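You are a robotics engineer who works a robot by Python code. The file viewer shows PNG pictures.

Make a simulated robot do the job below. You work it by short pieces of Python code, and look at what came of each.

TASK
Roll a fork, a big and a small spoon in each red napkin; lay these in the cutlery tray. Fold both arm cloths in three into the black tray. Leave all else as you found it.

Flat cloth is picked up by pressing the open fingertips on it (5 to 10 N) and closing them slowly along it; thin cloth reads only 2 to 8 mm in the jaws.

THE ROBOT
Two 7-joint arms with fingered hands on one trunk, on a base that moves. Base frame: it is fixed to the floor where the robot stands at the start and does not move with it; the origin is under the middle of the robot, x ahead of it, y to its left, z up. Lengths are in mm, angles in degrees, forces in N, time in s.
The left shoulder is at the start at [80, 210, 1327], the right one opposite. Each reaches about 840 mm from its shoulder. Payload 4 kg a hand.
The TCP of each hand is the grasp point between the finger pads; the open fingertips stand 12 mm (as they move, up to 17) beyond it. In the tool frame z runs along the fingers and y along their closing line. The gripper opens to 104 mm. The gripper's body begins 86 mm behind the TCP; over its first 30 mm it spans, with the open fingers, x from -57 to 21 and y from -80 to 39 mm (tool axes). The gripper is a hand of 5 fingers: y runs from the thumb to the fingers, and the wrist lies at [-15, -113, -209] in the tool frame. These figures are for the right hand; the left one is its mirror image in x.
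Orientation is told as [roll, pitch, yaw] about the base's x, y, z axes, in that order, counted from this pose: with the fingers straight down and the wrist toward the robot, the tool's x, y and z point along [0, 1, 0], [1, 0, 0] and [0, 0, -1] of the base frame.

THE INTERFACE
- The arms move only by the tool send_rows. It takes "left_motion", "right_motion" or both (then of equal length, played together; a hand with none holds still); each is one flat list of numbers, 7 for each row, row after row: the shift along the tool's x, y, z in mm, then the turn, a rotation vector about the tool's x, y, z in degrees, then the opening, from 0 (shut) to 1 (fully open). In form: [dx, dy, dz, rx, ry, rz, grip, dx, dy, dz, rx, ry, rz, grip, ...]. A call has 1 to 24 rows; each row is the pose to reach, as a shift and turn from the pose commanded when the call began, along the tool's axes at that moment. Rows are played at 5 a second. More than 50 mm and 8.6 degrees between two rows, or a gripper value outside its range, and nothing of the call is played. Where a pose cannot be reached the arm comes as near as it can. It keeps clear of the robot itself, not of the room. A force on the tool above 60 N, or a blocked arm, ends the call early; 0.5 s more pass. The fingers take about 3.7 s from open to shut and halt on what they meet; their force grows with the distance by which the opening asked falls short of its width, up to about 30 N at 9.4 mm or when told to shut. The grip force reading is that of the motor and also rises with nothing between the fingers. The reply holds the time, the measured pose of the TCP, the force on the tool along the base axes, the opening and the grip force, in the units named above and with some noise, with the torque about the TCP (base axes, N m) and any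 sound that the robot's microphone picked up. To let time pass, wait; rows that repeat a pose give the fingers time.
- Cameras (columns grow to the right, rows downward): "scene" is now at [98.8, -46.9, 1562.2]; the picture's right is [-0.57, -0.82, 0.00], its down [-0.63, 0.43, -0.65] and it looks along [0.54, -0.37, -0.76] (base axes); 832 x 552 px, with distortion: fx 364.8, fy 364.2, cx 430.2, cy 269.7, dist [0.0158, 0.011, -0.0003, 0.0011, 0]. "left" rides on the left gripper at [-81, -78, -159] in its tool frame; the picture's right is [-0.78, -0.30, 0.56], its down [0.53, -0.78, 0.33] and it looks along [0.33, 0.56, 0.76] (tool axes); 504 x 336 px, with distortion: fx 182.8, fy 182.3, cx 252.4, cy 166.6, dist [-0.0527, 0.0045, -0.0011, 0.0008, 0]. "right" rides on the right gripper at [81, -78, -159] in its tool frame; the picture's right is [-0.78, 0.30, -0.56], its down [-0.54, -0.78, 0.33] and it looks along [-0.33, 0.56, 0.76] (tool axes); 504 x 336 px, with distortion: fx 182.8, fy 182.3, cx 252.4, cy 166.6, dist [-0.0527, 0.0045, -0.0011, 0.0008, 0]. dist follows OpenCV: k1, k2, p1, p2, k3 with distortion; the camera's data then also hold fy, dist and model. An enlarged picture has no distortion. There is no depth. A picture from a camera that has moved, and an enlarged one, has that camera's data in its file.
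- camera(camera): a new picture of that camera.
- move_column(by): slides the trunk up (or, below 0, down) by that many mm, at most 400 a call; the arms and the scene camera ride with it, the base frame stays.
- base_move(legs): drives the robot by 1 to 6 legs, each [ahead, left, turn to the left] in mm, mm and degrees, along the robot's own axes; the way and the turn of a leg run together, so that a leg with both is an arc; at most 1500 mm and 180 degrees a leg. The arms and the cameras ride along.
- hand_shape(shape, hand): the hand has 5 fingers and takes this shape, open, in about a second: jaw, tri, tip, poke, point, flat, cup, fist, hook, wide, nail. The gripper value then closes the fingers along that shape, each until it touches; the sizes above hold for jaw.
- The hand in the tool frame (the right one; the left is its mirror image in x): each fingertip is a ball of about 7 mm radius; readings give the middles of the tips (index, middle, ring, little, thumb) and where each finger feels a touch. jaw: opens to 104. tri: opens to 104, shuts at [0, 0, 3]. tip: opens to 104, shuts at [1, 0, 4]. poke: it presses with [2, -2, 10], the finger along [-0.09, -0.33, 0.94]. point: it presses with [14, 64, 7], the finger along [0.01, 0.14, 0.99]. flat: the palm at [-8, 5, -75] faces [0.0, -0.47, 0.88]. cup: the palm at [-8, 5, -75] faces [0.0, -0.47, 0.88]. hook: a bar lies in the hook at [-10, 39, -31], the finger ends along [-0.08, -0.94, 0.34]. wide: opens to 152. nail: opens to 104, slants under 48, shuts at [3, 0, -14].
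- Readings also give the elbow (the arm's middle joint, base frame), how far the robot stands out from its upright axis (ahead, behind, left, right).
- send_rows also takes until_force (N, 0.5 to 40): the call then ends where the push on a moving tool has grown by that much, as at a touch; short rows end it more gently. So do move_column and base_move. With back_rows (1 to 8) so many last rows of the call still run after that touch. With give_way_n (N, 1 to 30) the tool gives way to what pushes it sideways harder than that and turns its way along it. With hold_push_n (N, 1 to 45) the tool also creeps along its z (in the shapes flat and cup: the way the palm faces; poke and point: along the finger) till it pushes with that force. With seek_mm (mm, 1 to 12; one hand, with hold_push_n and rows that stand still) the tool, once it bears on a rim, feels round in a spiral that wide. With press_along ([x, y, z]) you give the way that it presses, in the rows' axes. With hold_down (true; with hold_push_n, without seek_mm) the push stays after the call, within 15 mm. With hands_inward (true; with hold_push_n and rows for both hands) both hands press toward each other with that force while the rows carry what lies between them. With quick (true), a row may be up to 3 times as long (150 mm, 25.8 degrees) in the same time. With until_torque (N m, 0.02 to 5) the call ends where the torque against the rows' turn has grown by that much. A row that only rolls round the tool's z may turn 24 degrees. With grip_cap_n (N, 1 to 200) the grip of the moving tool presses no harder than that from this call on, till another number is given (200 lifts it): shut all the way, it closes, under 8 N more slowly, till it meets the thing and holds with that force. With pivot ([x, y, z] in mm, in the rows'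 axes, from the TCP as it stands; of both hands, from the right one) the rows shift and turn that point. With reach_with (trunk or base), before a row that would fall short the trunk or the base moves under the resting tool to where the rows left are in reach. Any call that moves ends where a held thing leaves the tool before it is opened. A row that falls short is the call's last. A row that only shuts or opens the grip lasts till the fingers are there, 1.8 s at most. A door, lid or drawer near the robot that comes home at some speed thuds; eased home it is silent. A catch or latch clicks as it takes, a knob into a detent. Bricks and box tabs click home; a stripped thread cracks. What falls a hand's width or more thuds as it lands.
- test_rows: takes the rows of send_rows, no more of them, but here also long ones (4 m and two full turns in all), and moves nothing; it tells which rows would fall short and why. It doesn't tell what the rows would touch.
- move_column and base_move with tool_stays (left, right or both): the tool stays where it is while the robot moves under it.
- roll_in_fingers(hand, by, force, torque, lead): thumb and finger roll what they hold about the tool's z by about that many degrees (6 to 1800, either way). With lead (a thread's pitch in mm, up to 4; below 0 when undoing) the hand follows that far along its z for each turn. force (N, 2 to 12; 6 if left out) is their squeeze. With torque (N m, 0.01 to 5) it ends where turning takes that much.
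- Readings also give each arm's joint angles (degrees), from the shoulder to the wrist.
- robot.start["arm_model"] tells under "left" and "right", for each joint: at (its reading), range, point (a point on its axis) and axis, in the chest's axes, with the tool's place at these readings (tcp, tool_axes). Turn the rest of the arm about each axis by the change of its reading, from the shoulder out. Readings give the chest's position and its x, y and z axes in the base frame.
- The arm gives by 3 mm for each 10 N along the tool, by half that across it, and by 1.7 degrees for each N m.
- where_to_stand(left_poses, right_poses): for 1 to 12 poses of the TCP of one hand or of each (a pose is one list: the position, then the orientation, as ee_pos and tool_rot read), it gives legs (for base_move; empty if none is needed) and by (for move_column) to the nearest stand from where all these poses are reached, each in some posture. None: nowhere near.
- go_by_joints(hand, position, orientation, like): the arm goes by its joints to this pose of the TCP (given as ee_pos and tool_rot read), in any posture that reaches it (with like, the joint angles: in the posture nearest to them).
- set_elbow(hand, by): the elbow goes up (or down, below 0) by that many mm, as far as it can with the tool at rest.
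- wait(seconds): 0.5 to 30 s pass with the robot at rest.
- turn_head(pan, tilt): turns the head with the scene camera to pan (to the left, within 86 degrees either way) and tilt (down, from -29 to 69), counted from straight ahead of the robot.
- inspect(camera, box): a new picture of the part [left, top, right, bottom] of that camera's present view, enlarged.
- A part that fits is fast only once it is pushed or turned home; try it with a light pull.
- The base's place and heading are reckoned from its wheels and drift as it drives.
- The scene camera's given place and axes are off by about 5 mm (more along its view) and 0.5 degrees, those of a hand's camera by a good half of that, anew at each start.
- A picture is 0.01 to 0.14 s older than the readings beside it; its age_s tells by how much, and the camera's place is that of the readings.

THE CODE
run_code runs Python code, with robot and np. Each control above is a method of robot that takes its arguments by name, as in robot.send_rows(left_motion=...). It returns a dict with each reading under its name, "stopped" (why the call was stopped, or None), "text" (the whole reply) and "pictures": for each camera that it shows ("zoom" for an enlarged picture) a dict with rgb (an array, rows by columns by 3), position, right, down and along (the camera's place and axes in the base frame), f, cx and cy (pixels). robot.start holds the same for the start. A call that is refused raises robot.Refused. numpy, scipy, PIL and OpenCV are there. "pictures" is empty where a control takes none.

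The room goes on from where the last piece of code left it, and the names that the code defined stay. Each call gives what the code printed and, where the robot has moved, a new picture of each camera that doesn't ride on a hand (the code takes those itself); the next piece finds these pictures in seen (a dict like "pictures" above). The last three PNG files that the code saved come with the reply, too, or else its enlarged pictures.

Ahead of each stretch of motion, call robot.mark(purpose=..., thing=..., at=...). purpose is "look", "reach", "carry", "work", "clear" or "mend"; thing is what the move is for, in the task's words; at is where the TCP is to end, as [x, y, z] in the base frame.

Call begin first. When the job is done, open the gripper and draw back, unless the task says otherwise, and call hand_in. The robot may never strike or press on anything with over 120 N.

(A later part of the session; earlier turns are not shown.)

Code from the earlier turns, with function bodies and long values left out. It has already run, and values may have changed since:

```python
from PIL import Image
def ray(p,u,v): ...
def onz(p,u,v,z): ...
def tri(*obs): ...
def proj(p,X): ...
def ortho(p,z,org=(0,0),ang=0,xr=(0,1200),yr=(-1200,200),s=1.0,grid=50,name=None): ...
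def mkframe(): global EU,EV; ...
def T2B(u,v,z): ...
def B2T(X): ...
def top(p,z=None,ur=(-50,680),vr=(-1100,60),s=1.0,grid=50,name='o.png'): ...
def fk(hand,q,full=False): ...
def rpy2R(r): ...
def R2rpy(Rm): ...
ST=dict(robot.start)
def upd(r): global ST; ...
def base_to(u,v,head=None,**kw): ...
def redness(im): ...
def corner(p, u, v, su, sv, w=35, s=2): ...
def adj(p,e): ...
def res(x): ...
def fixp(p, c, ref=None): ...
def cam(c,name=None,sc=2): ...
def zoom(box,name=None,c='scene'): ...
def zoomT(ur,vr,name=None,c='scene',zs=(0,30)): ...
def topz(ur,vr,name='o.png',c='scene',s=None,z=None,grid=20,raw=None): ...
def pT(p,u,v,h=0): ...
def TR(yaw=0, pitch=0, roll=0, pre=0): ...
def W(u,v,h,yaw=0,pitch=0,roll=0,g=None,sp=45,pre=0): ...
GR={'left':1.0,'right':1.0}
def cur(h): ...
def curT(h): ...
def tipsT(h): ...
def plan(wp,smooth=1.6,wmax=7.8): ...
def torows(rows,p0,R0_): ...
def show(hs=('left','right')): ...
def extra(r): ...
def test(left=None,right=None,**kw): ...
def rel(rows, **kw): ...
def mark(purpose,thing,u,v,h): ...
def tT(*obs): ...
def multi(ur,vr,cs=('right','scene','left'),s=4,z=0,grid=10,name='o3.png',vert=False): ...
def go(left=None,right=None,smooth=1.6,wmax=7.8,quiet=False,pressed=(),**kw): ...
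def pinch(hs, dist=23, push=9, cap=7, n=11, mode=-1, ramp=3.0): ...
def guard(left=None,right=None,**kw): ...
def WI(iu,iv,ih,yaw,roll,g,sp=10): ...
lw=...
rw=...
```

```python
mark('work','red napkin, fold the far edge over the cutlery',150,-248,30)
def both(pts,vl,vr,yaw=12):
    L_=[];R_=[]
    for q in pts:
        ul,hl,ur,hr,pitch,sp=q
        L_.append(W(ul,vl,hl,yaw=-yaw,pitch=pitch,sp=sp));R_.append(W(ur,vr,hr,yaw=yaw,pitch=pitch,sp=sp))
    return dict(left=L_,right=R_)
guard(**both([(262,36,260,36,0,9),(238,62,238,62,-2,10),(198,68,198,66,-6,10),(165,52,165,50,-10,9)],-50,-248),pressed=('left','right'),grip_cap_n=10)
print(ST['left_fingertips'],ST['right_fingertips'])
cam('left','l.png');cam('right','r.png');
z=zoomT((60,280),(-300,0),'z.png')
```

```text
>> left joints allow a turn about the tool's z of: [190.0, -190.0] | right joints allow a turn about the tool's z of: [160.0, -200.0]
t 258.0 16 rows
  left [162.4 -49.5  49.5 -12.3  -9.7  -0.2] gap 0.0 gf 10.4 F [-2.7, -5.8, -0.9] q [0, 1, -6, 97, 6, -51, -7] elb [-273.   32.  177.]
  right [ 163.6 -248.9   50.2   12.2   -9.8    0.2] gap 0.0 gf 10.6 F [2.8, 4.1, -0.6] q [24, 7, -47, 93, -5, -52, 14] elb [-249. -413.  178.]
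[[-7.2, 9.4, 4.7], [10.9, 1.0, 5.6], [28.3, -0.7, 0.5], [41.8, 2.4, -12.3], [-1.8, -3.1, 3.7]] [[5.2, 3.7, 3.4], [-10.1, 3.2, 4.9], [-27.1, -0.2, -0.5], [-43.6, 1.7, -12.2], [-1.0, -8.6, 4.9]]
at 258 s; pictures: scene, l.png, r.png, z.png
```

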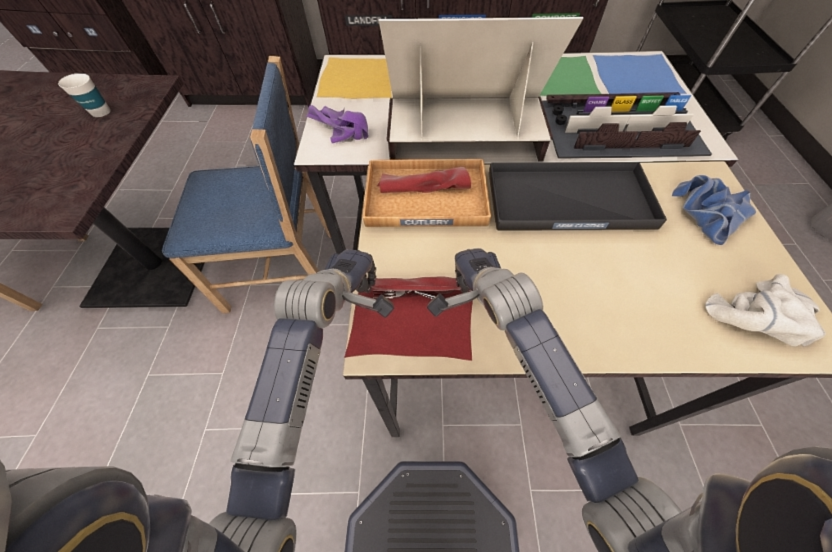

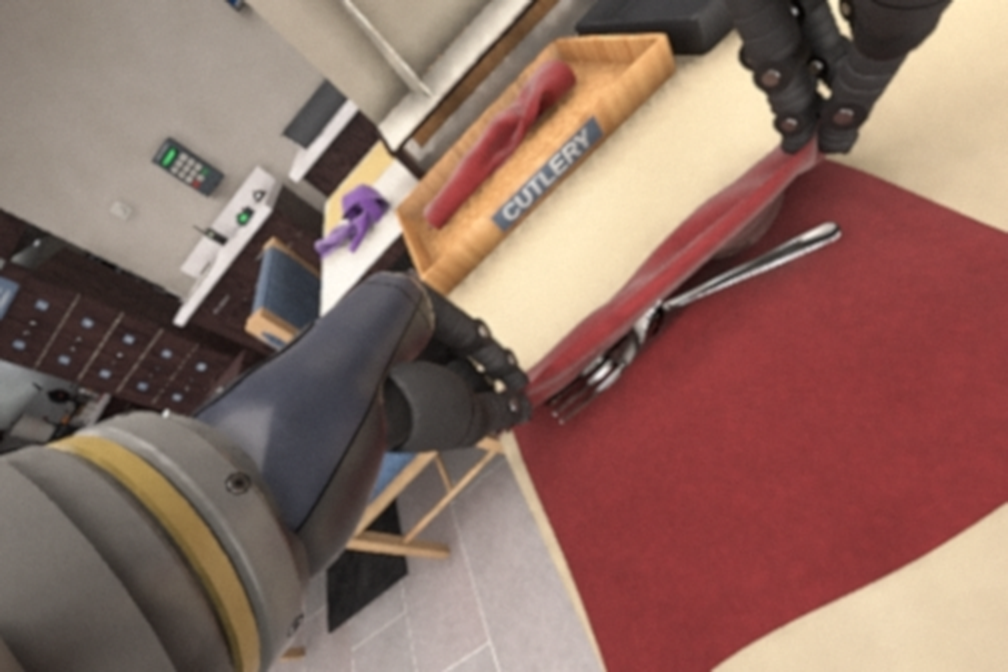

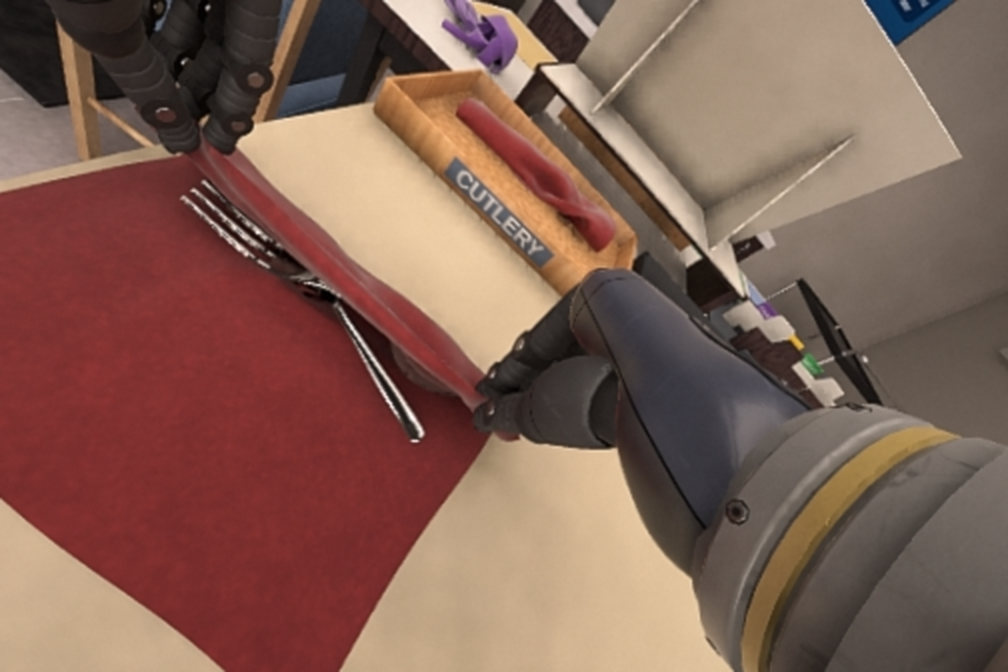

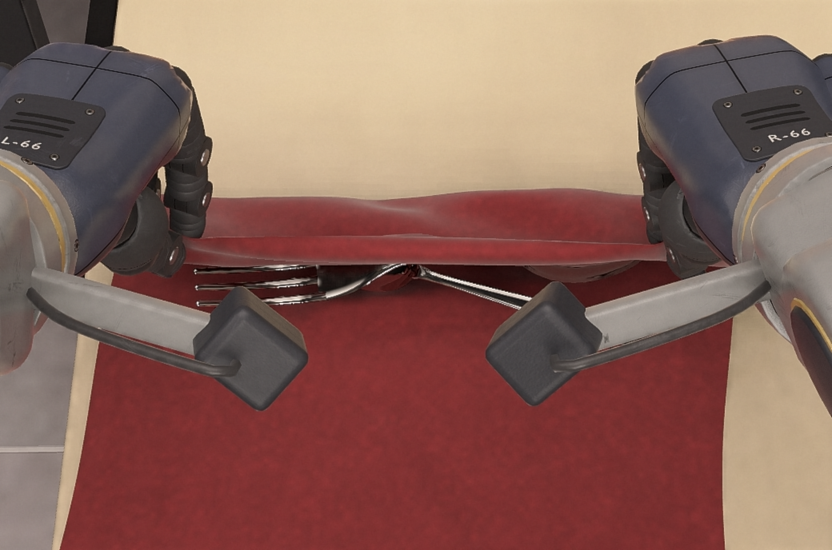

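```python
ps=multi((100,240),(-300,0),cs=('left','scene','right'),s=2.4,z=8,vert=True,grid=20)
```

```text
cams [array([  39.9, -107.7,  196.9]), array([-227.8, -175.7,  695.8]), array([  42. , -192.7,  197.3])]
at 258 s; pictures: o3.png
```

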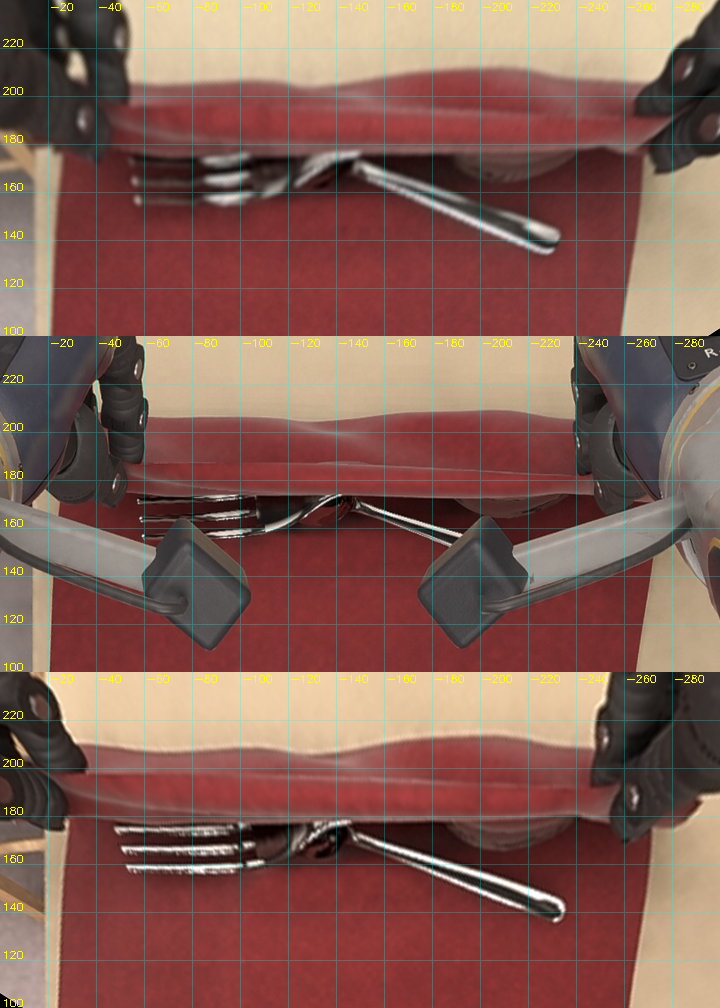

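```python
go(left=[W(148,-51,36,yaw=-12,pitch=-10,sp=7),W(140,-51,17,yaw=-12,pitch=-8,sp=7),W(142,-51,15,yaw=-12,pitch=-6,sp=5)],
   right=[W(132,-243,34,yaw=12,pitch=-10,sp=8),W(123,-242,15,yaw=12,pitch=-6,sp=7),W(143,-242,14.5,yaw=12,pitch=-4,sp=6)],smooth=1.2)
cam('left','l.png');cam('right','r.png');
z=zoomT((60,280),(-300,0),'z.png')
```

```text
>> left joints allow a turn about the tool's z of: [190.0, -180.0] | right joints allow a turn about the tool's z of: [160.0, -190.0]
t 261.1 13 rows
  left [141.9 -48.1  15.3 -11.9  -6.1   0.5] gap 0.0 gf 9.9 F [-3.0, -2.9, 0.8] q [-1, -2, -6, 94, 3, -50, -6] elb [-285.   32.  178.]
  right [ 143.9 -243.8   15.    11.7   -4.3   -0.2] gap 0.0 gf 9.8 F [-0.8, 1.7, 3.5] q [22, 6, -48, 89, -6, -53, 17] elb [-250. -412.  178.]
at 262 s; pictures: scene, l.png, r.png, z.png
```

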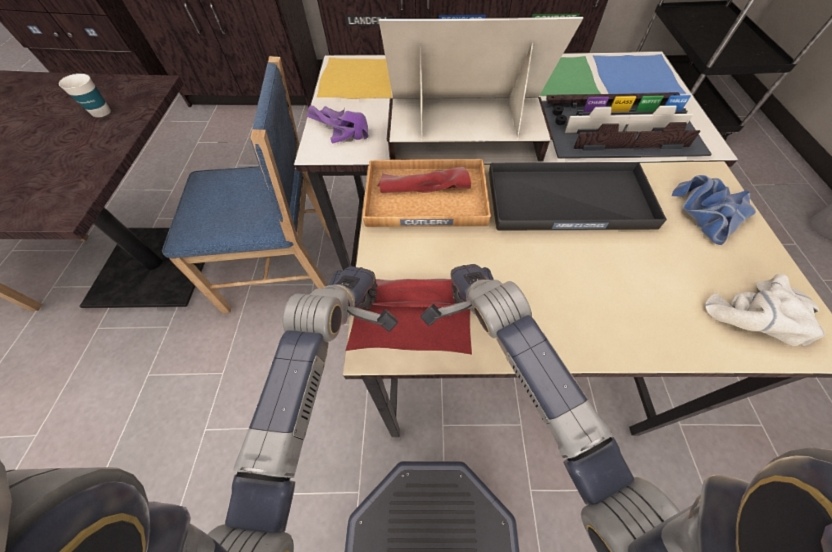

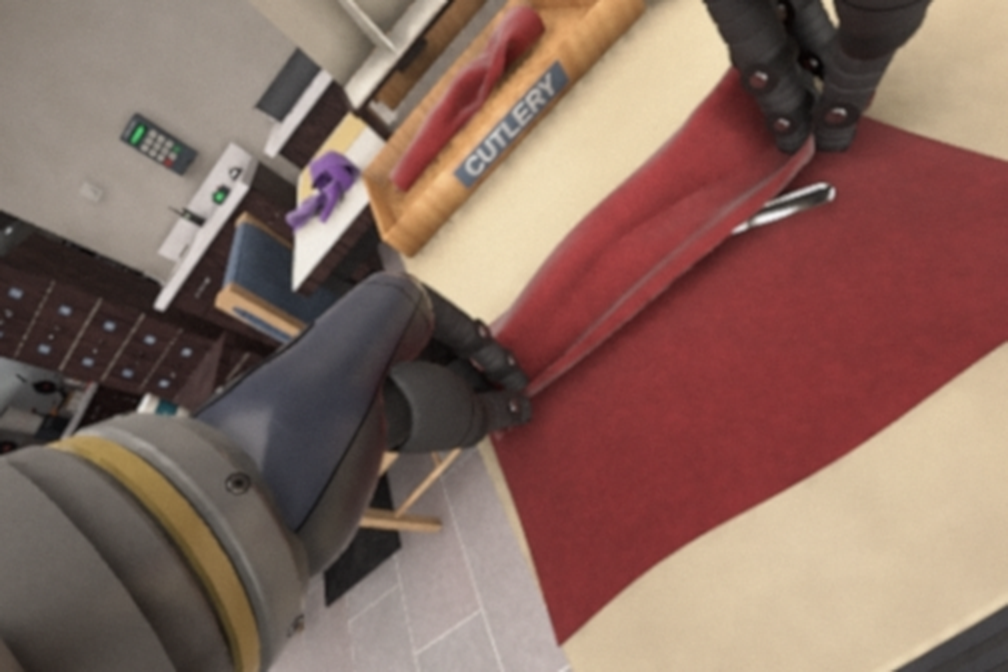

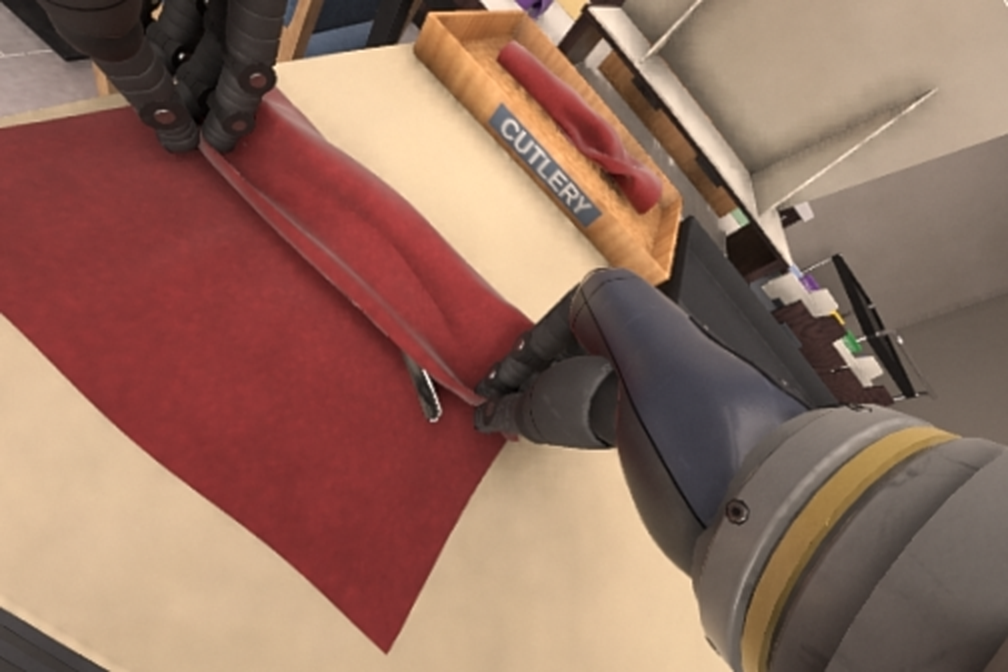

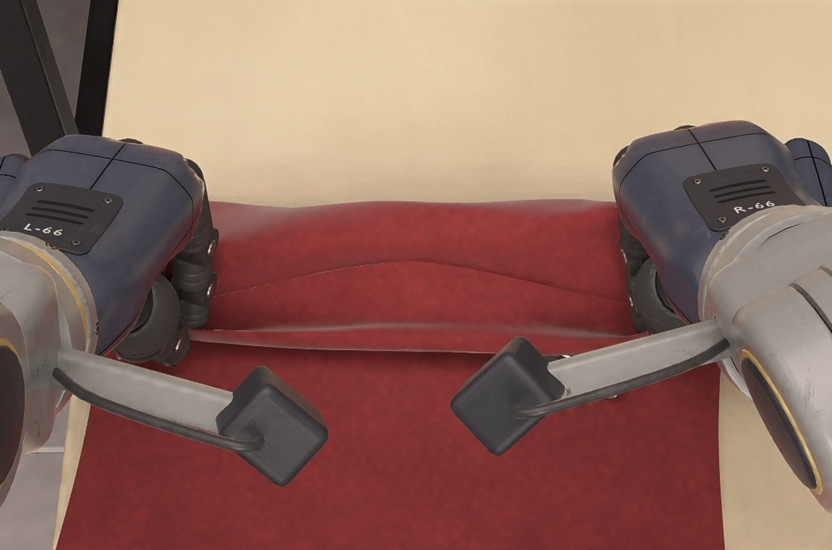

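```python
mark('clear','red napkin',100,-245,60)
r=rel({h:[(-2,0,1,.12),(-5,0,3,.22),(-7,0,7,.26),(-9,0,13,.26)] for h in('left','right')})
guard(left=[W(122,-46,50,yaw=-12,pitch=-2,sp=12),W(90,-45,62,yaw=-12,pitch=0,sp=15,g=.36)],right=[W(124,-246,50,yaw=12,pitch=-2,sp=12),W(90,-246,62,yaw=12,pitch=0,sp=15,g=.36)])
ps=multi((0,240),(-300,0),cs=('left','scene','right'),s=1.6,z=0,vert=True,grid=20)
zoom([250,30,470,250],'l.png',c='left');zoom([30,40,280,230],'r.png',c='right');
```

```text
>> left joints allow a turn about the tool's z of: [190.0, -190.0] | right joints allow a turn about the tool's z of: [160.0, -200.0]
t 263.4
  left [133.2 -47.2  27.4 -11.9  -6.    0.6] gap 26.4 gf 0.1 F [-1.6, -1.5, -1.7] q [-1, -3, -6, 98, 3, -52, -5] elb [-292.   33.  179.]
  right [ 134.9 -244.6   27.    11.8   -4.2   -0.2] gap 27.9 gf 0.2 F [0.5, -0.9, -0.5] q [22, 5, -47, 93, -7, -56, 15] elb [-259. -408.  177.]
  >> left joints allow a turn about the tool's z of: [210.0, -90.0] | right joints allow a turn about the tool's z of: [80.0, -210.0]
t 265.3 7 rows
  left [ 90.5 -45.5  62.4 -11.7   0.   -0.1] gap 36.6 gf 0.0 F [-0.4, -0.5, -1.4] q [-1, -5, -6, 109, 2, -67, -4] elb [-303.   33.  180.]
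  right [  89.9 -245.3   62.1   12.    -0.1   -0.1] gap 37.5 gf 0.1 F [1.4, 1.5, 2.5] q [22, 0, -47, 104, -8, -68, 12] elb [-281. -399.  177.]
cams [array([  -6.1, -110.6,  225.4]), array([-228.5, -175.7,  695.9]), array([  -5.8, -182.7,  225.5])]
at 265 s; pictures: scene, o3.png, l.png, r.png
```

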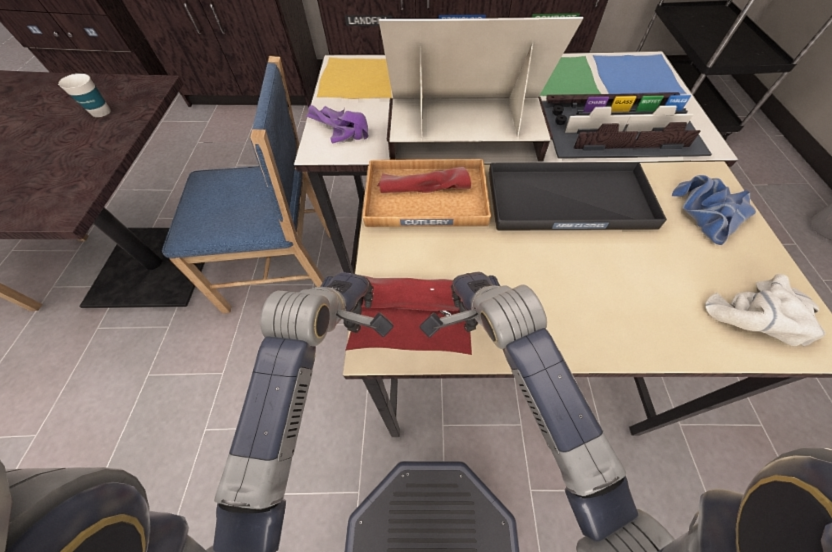

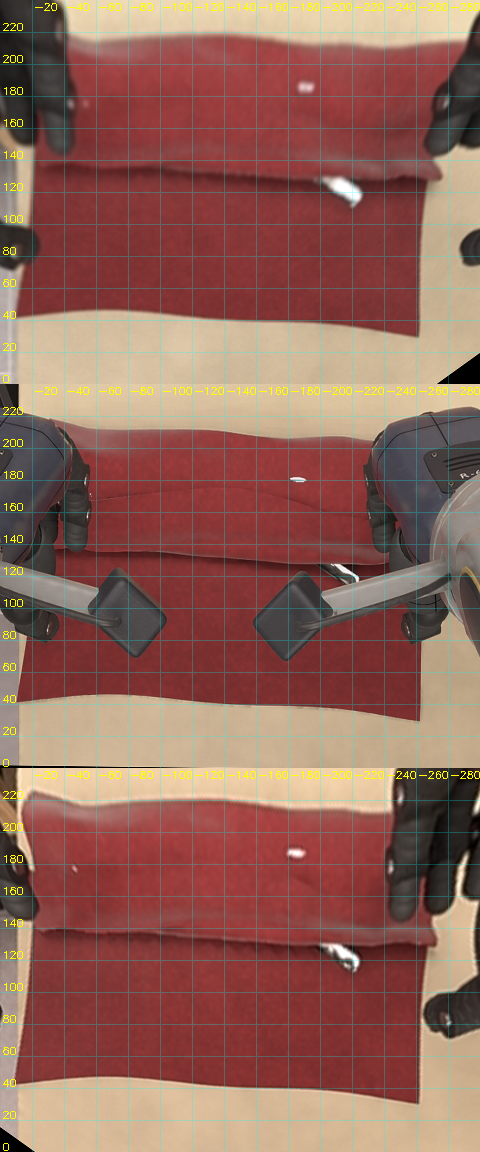

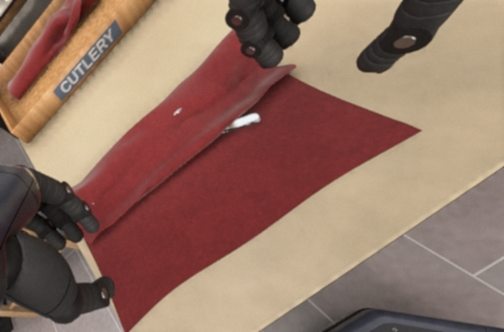

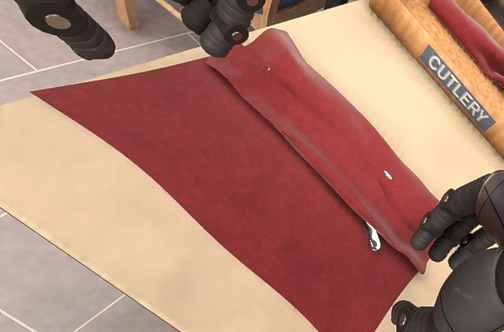

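```python
mark('reach','red napkin, near edge',68,-232,13)
guard(left=[W(79,-47,34,yaw=-12,pitch=.8,sp=14),W(79,-47,13,yaw=-12,pitch=.8,sp=8)],right=[W(68,-234,34,yaw=12,pitch=.8,sp=14),W(68,-233,13,yaw=12,pitch=.8,sp=8)])
mark('work','red napkin, pinch the near edge',68,-232,12)
pinch(['left','right'],mode=0,n=11,ramp=2.0)
zoom([294,0,504,140],'l.png',c='left');zoom([0,0,270,180],'r.png',c='right')
z=zoomT((0,240),(-300,0),'z.png')
```

```text
>> left joints allow a turn about the tool's z of: [210.0, -110.0] | right joints allow a turn about the tool's z of: [90.0, -210.0]
t 267.0 7 rows
  left [ 78.6 -47.4  13.1 -12.2   0.5  -0.3] gap 36.6 gf 0.0 F [-0.6, -0.9, 0.6] q [-1, -9, -6, 103, 2, -57, -5] elb [-324.   34.  184.]
  right [  67.6 -233.7   13.1   12.     1.    -0.2] gap 37.8 gf 0.0 F [-0.7, 1.0, 1.3] q [25, -7, -49, 99, -12, -59, 12] elb [-314. -383.  181.]
  >> left_mean force: [-1.35, -0.32, 7.01] | right_mean force: [-0.4, 0.31, 7.29] | right_touch: [[9.6, 26.2, 12.3], -, -, -, -] | left joints allow a turn about the tool's z of: [200.0, -110.0] | right joints allow a turn about the tool's z of: [90.0, -210.0]
t 268.1
  left [ 79.5 -47.4  11.8 -12.2   0.   -0.3] gap 38.4 gf 0.1 F [-1.7, 0.0, 9.2] q [-1, -9, -6, 102, 2, -56, -5] elb [-324.   34.  184.]
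  right [  68.5 -233.2   12.5   12.     0.3    0. ] gap 37.2 gf 0.1 F [-0.3, 0.0, 9.7] q [25, -7, -49, 99, -13, -58, 12] elb [-314. -382.  182.]
  >> left joints allow a turn about the tool's z of: [200.0, -110.0] | right joints allow a turn about the tool's z of: [90.0, -210.0]
  left [ 80.6 -48.1  12.4 -12.2   2.   -0.1] gap 0.0 gf 7.0 F [-1.5, -1.0, 9.1] q [-1, -7, -7, 102, 2, -60, -4] elb [-315.   34.  182.]
  right [  68.6 -233.    12.9   12.1    2.8   -0.1] gap 0.0 gf 7.1 F [-0.6, 1.3, 10.1] q [24, -4, -50, 98, -11, -62, 14] elb [-301. -390.  179.]
left [[-6.8, 2.3, 4.0], [11.3, 1.0, 4.0], [28.2, 0.9, -0.4], [41.9, 2.3, -12.8], [-0.1, -8.9, 4.1]]
right [[7.0, 4.4, 5.4], [-10.6, 1.4, 4.8], [-27.6, 0.1, -0.3], [-41.7, 2.3, -11.6], [-0.5, -7.0, 4.8]]
at 273 s; pictures: scene, l.png, r.png, z.png
```

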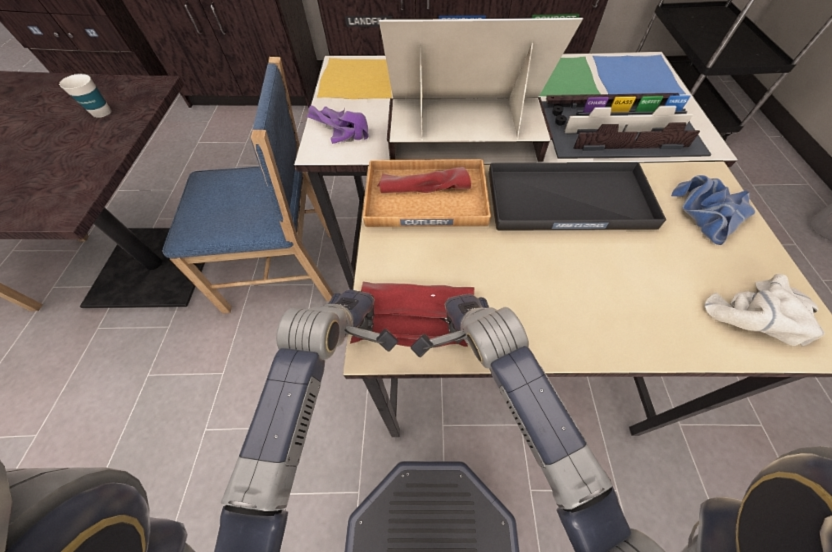

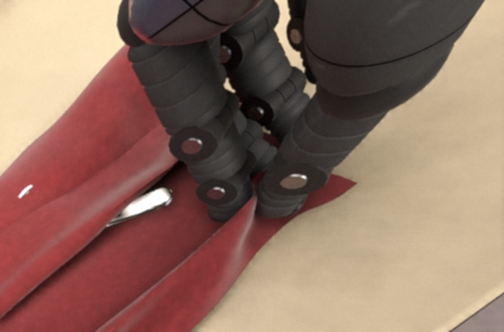

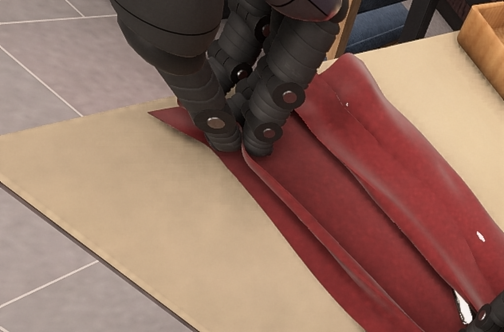

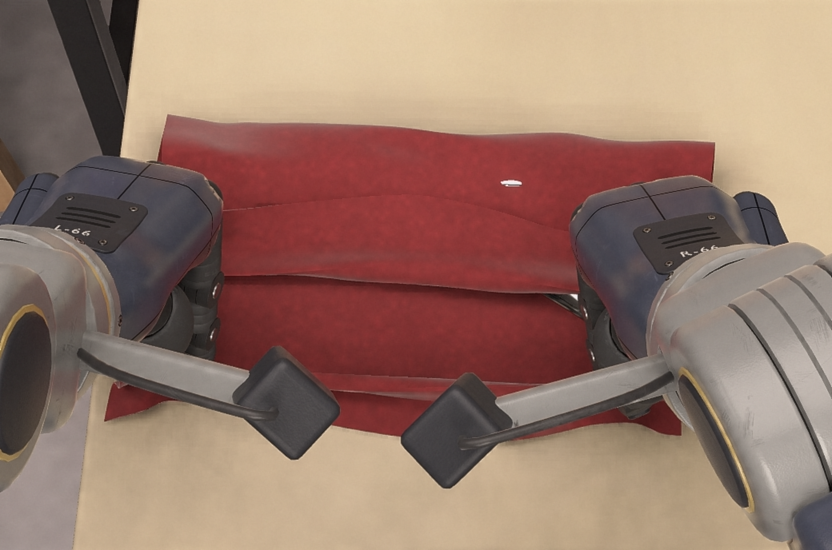

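```python
mark('work','red napkin, wrap the near edge over the bundle',135,-236,66)
guard(**both([(86,38,76,38,2,9),(112,62,104,64,4,10),(142,66,134,68,10,10)],-50,-235),pressed=('left','right'),grip_cap_n=10)
print(ST['left_fingertips'],ST['right_fingertips'])
cam('left','l.png');cam('right','r.png');
ps=multi((60,240),(-300,0),cs=('left','scene','right'),s=2,z=10,vert=True,grid=20)
```

```text
>> left joints allow a turn about the tool's z of: [170.0, -170.0] | right joints allow a turn about the tool's z of: [80.0, -150.0]
t 275.6 12 rows
  left [141.2 -49.4  65.7 -12.1  10.3   0.1] gap 0.0 gf 9.8 F [-2.2, 0.2, -1.7] q [-2, 14, -7, 94, 2, -81, -2] elb [-206.   30.  181.]
  right [ 133.6 -235.3   70.3   12.     9.6    0.1] gap 0.0 gf 9.4 F [-0.6, 2.0, 0.8] q [16, 22, -48, 92, 7, -81, 22] elb [-170. -434.  195.]
[[-6.8, 2.3, 4.0], [12.2, 0.3, 3.8], [28.2, 0.9, -0.4], [41.9, 2.3, -12.8], [0.1, -8.2, 3.8]] [[5.9, 5.0, 5.5], [-11.1, 2.0, 3.8], [-27.6, 0.1, -0.3], [-41.7, 2.3, -11.6], [0.1, -7.3, 3.9]]
cams [array([  73.5, -120.6,  240.5]), array([-227.4, -175.8,  696.2]), array([  65.7, -167.5,  245.2])]
at 276 s; pictures: scene, l.png, r.png, o3.png
```

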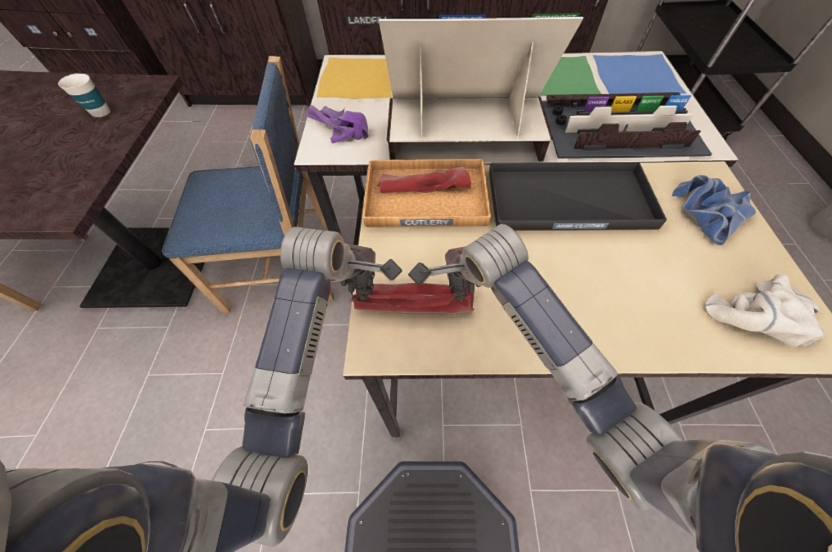

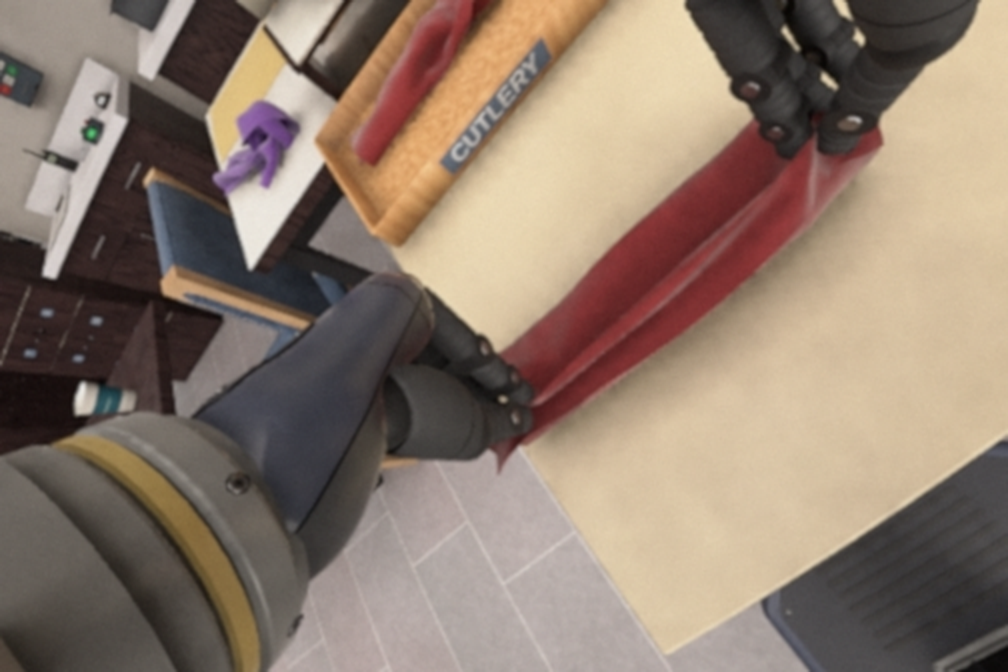

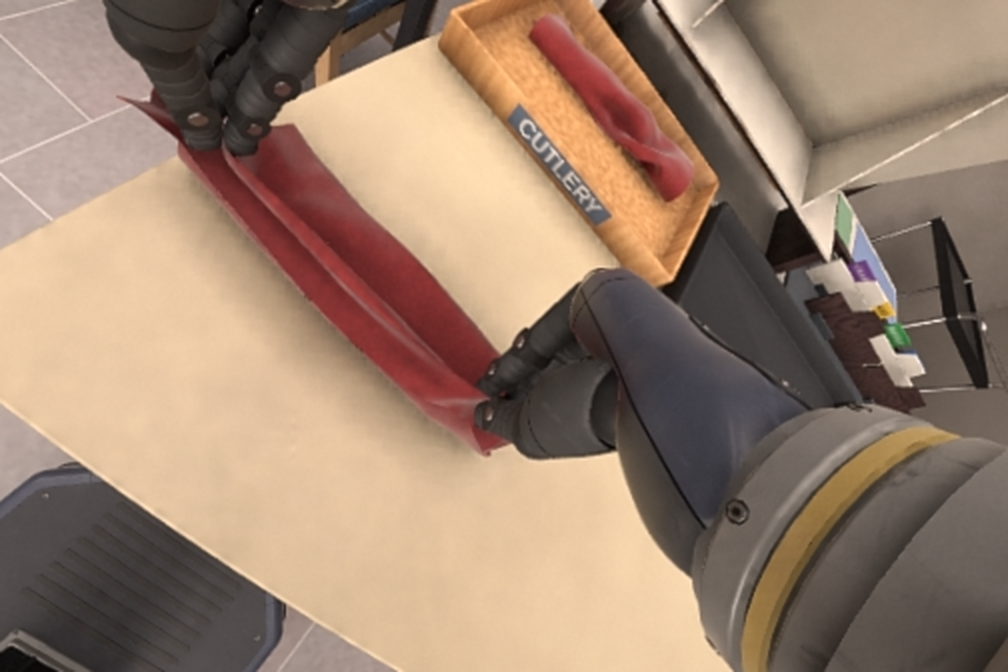

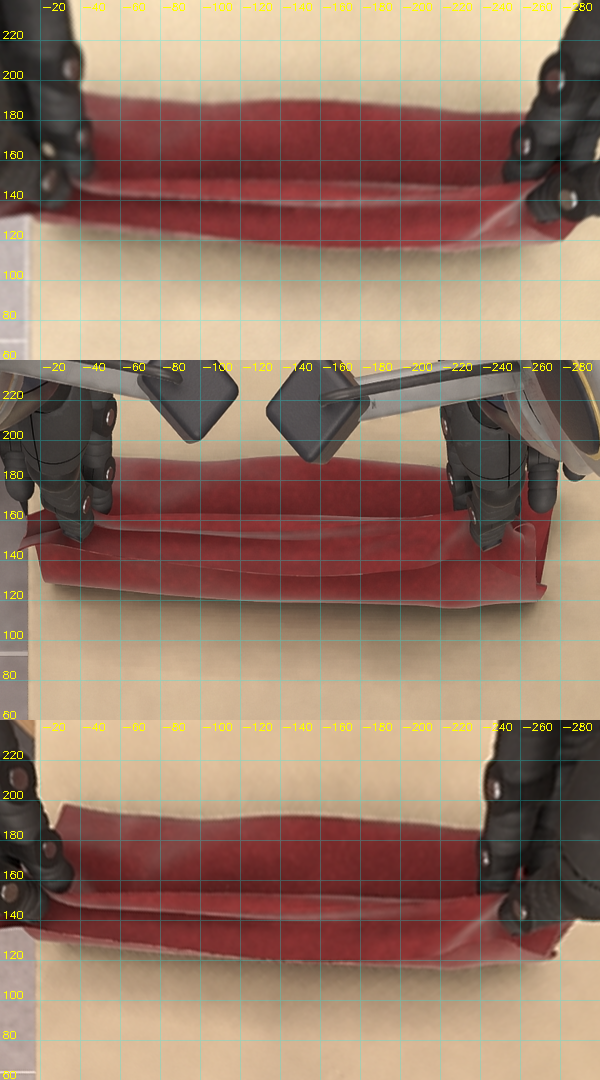

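```python
mark('work','red napkin, wrap the near edge over the bundle',218,-236,20)
guard(**both([(172,56,168,59,18,9),(199,38,201,40,24,8),(213,20,218,20,24,7)],-50,-236))
print(ST['left_fingertips'],ST['right_fingertips'])
cam('left','l.png');cam('right','r.png');
ps=multi((80,260),(-300,0),cs=('left','scene','right'),s=2,z=10,vert=True,grid=20)
```

```text
>> left joints allow a turn about the tool's z of: [60.0, -80.0] | right joints allow a turn about the tool's z of: [60.0, -50.0]
t 279.0 15 rows
  left [213.6 -50.3  20.2 -12.   23.6  -0.3] gap 0.0 gf 10.1 F [-1.8, -0.7, -0.1] q [-3, 35, -6, 58, 4, -80, -2] elb [-100.   21.  221.]
  right [ 218.6 -236.2   19.5   12.    23.9   -0.1] gap 0.0 gf 9.7 F [1.1, 2.2, 1.5] q [1, 46, -42, 49, 25, -74, 18] elb [ -58. -409.  258.]
[[-6.8, 2.3, 4.0], [12.2, 0.3, 3.8], [28.2, 0.9, -0.4], [41.9, 2.3, -12.8], [0.1, -8.2, 3.8]] [[5.9, 5.0, 5.5], [-11.1, 2.0, 3.8], [-27.6, 0.1, -0.3], [-41.7, 2.3, -11.6], [0.1, -7.3, 3.9]]
cams [array([ 187.3, -129.3,  202.2]), array([-226.1, -175.7,  695.5]), array([ 194.4, -158.2,  202.4])]
at 279 s; pictures: scene, l.png, r.png, o3.png
```

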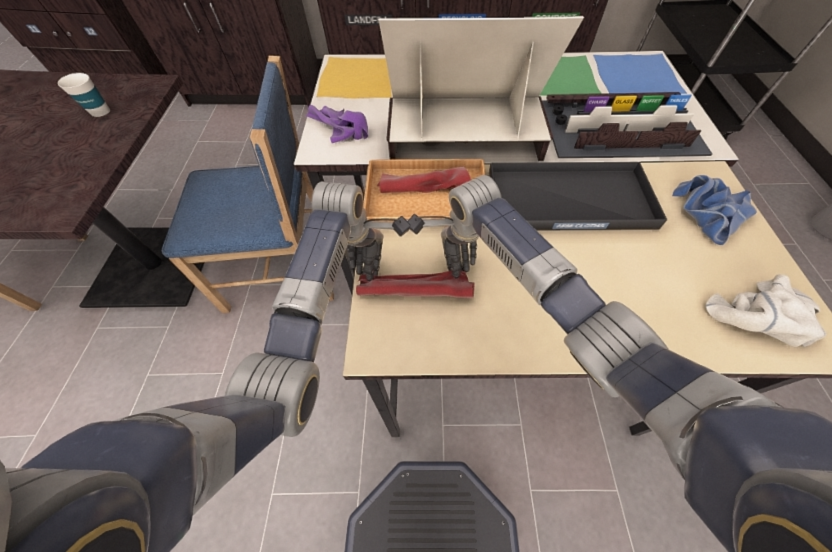

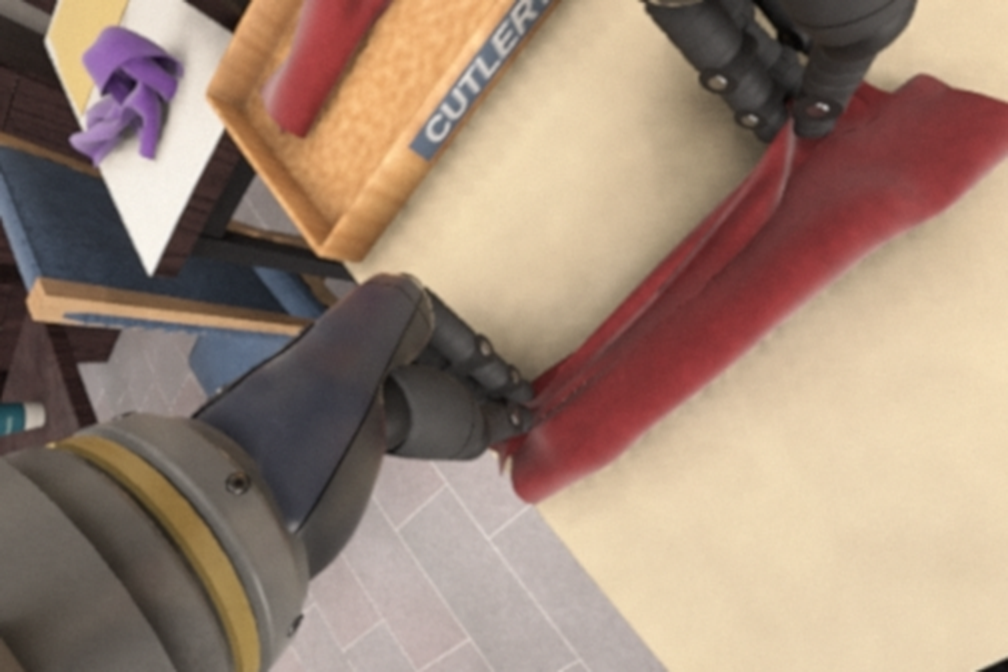

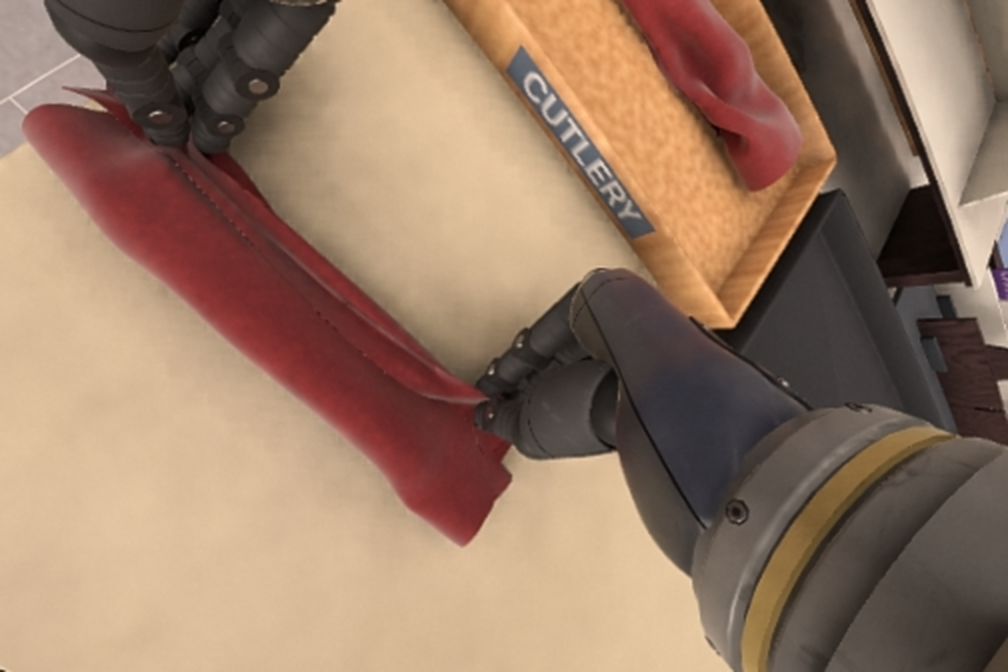

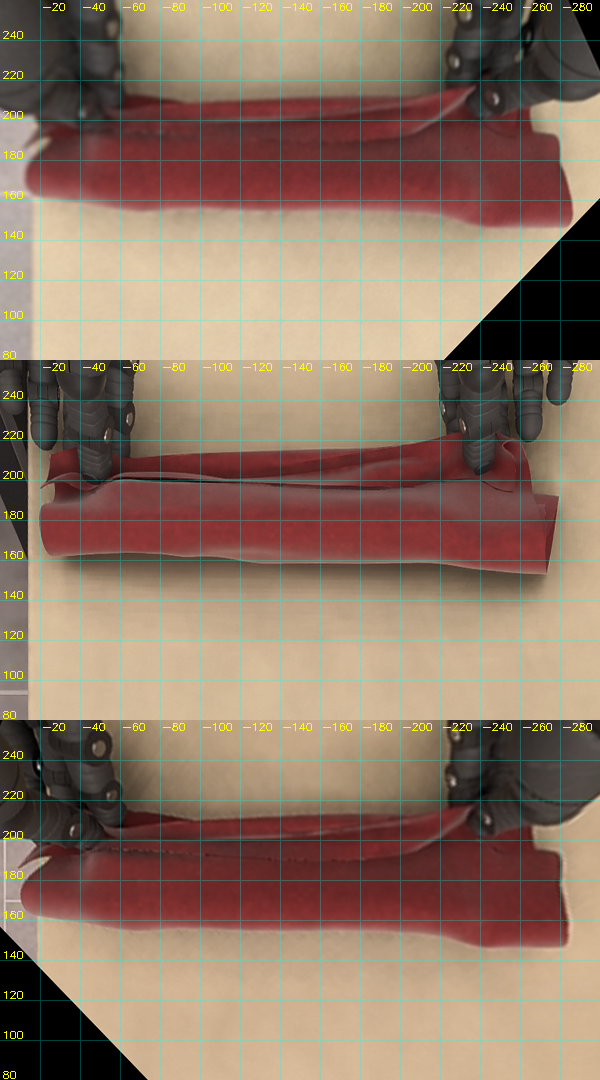

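```python
mark('clear','red napkin',230,-340,90)
r=rel({'left':[(2,1,2,.12),(5,2,5,.22),(8,4,10,.25)],'right':[(2,-1,2,.12),(5,-2,5,.22),(8,-4,10,.25)]})
guard(left=[W(225,-42,58,yaw=-12,pitch=16,sp=12,g=.35),W(200,-50,95,yaw=-6,pitch=0,sp=20,g=.65)],right=[W(230,-250,58,yaw=12,pitch=16,sp=12),W(215,-380,105,yaw=14,pitch=0,sp=30,g=.35)])
ps=multi((100,280),(-300,0),cs=('left','scene','right'),s=2.2,z=10,vert=True,grid=20)
Image.fromarray(ps[2]['rgb']).save('r.png');Image.fromarray(ps[1]['rgb']).save('z.png')
```

```text
>> left joints allow a turn about the tool's z of: [60.0, -80.0] | right joints allow a turn about the tool's z of: [60.0, -50.0]
t 280.3
  left [221.4 -45.8  29.8 -12.   23.6  -0.3] gap 25.1 gf 0.1 F [-1.2, -0.5, -2.6] q [-3, 37, -6, 58, 5, -81, -3] elb [-93.  22. 225.]
  right [ 226.2 -240.4   29.7   12.    23.8   -0.1] gap 24.5 gf 0.0 F [-0.4, 1.1, 1.9] q [1, 47, -42, 49, 25, -75, 17] elb [ -53. -410.  263.]
  >> left joints allow a turn about the tool's z of: [160.0, -160.0] | right joints allow a turn about the tool's z of: [170.0, -120.0]
t 282.8 9 rows
  left [200.6 -50.8  95.6  -6.1   0.    0.1] gap 66.0 gf 0.0 F [-0.8, 0.6, -1.4] q [-3, 18, -6, 92, -1, -73, 4] elb [-185.   27.  186.]
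  right [ 215.2 -381.1  105.1   14.     0.     0.2] gap 35.0 gf 0.1 F [0.3, 0.8, 0.1] q [35, 28, -42, 88, 22, -71, -5] elb [-169. -474.  205.]
cams [array([ 110.9, -125.6,  258.4]), array([-226.8, -176.3,  696.2]), array([ 117.8, -322.7,  269. ])]
at 283 s; pictures: scene, o3.png, r.png, z.png
```

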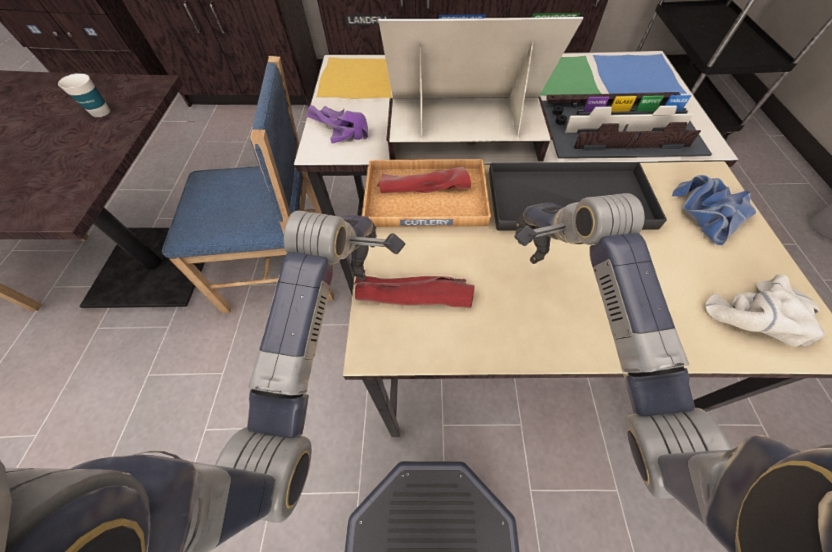

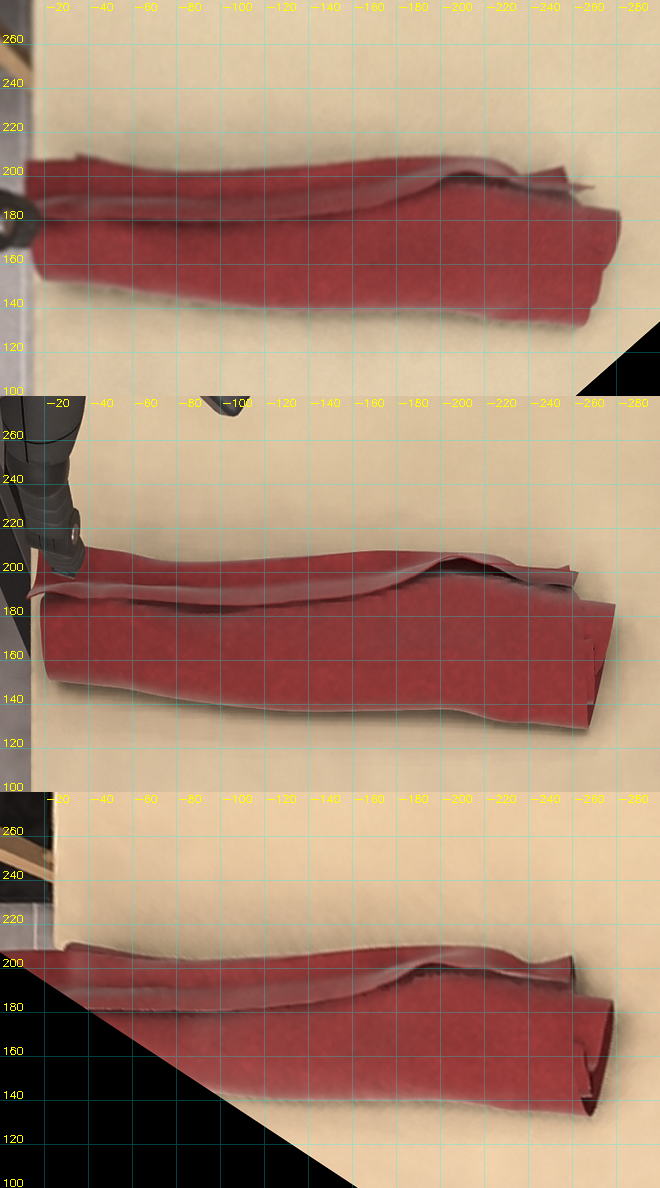

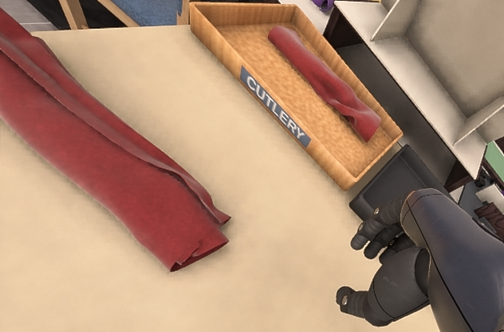

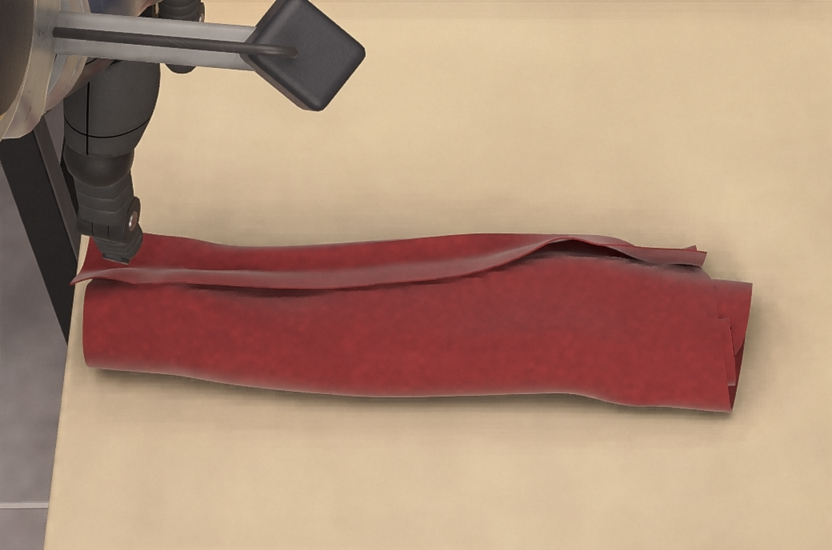

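```python
mark('reach','rolled napkin',168,-160,13)
guard(left=[W(122,-150,60,yaw=-2,g=.82,sp=25),W(113,-160,29.5,yaw=-2,sp=10),W(150,-160,28.5,yaw=-2,sp=7),W(165,-160,19,yaw=-2,sp=6),W(170,-160,13.5,yaw=-2,sp=5)],smooth=1.3)
print(tipsT('left'))
cam('left','l.png');z=zoomT((100,280),(-300,0),'z.png');z=zoomT((100,280),(-300,0),'r.png',c='right')
```

```text
>> left joints allow a turn about the tool's z of: [140.0, -110.0]
t 287.0 20 rows
  left [ 168.9 -160.1   13.4   -2.1    0.1    0.3] gap 84.3 gf 0.2 F [-1.3, -0.1, -0.2] q [-17, 15, -14, 79, -16, -62, 34] elb [-199.   16.  183.]
[[ 217.9 -168.3    8.7]
 [ 219.2 -150.3    9.8]
 [ 219.2 -134.5   11.9]
 [ 221.4 -118.8   29.3]
 [ 117.3 -158.2   10.2]]
at 288 s; pictures: scene, l.png, z.png, r.png
```

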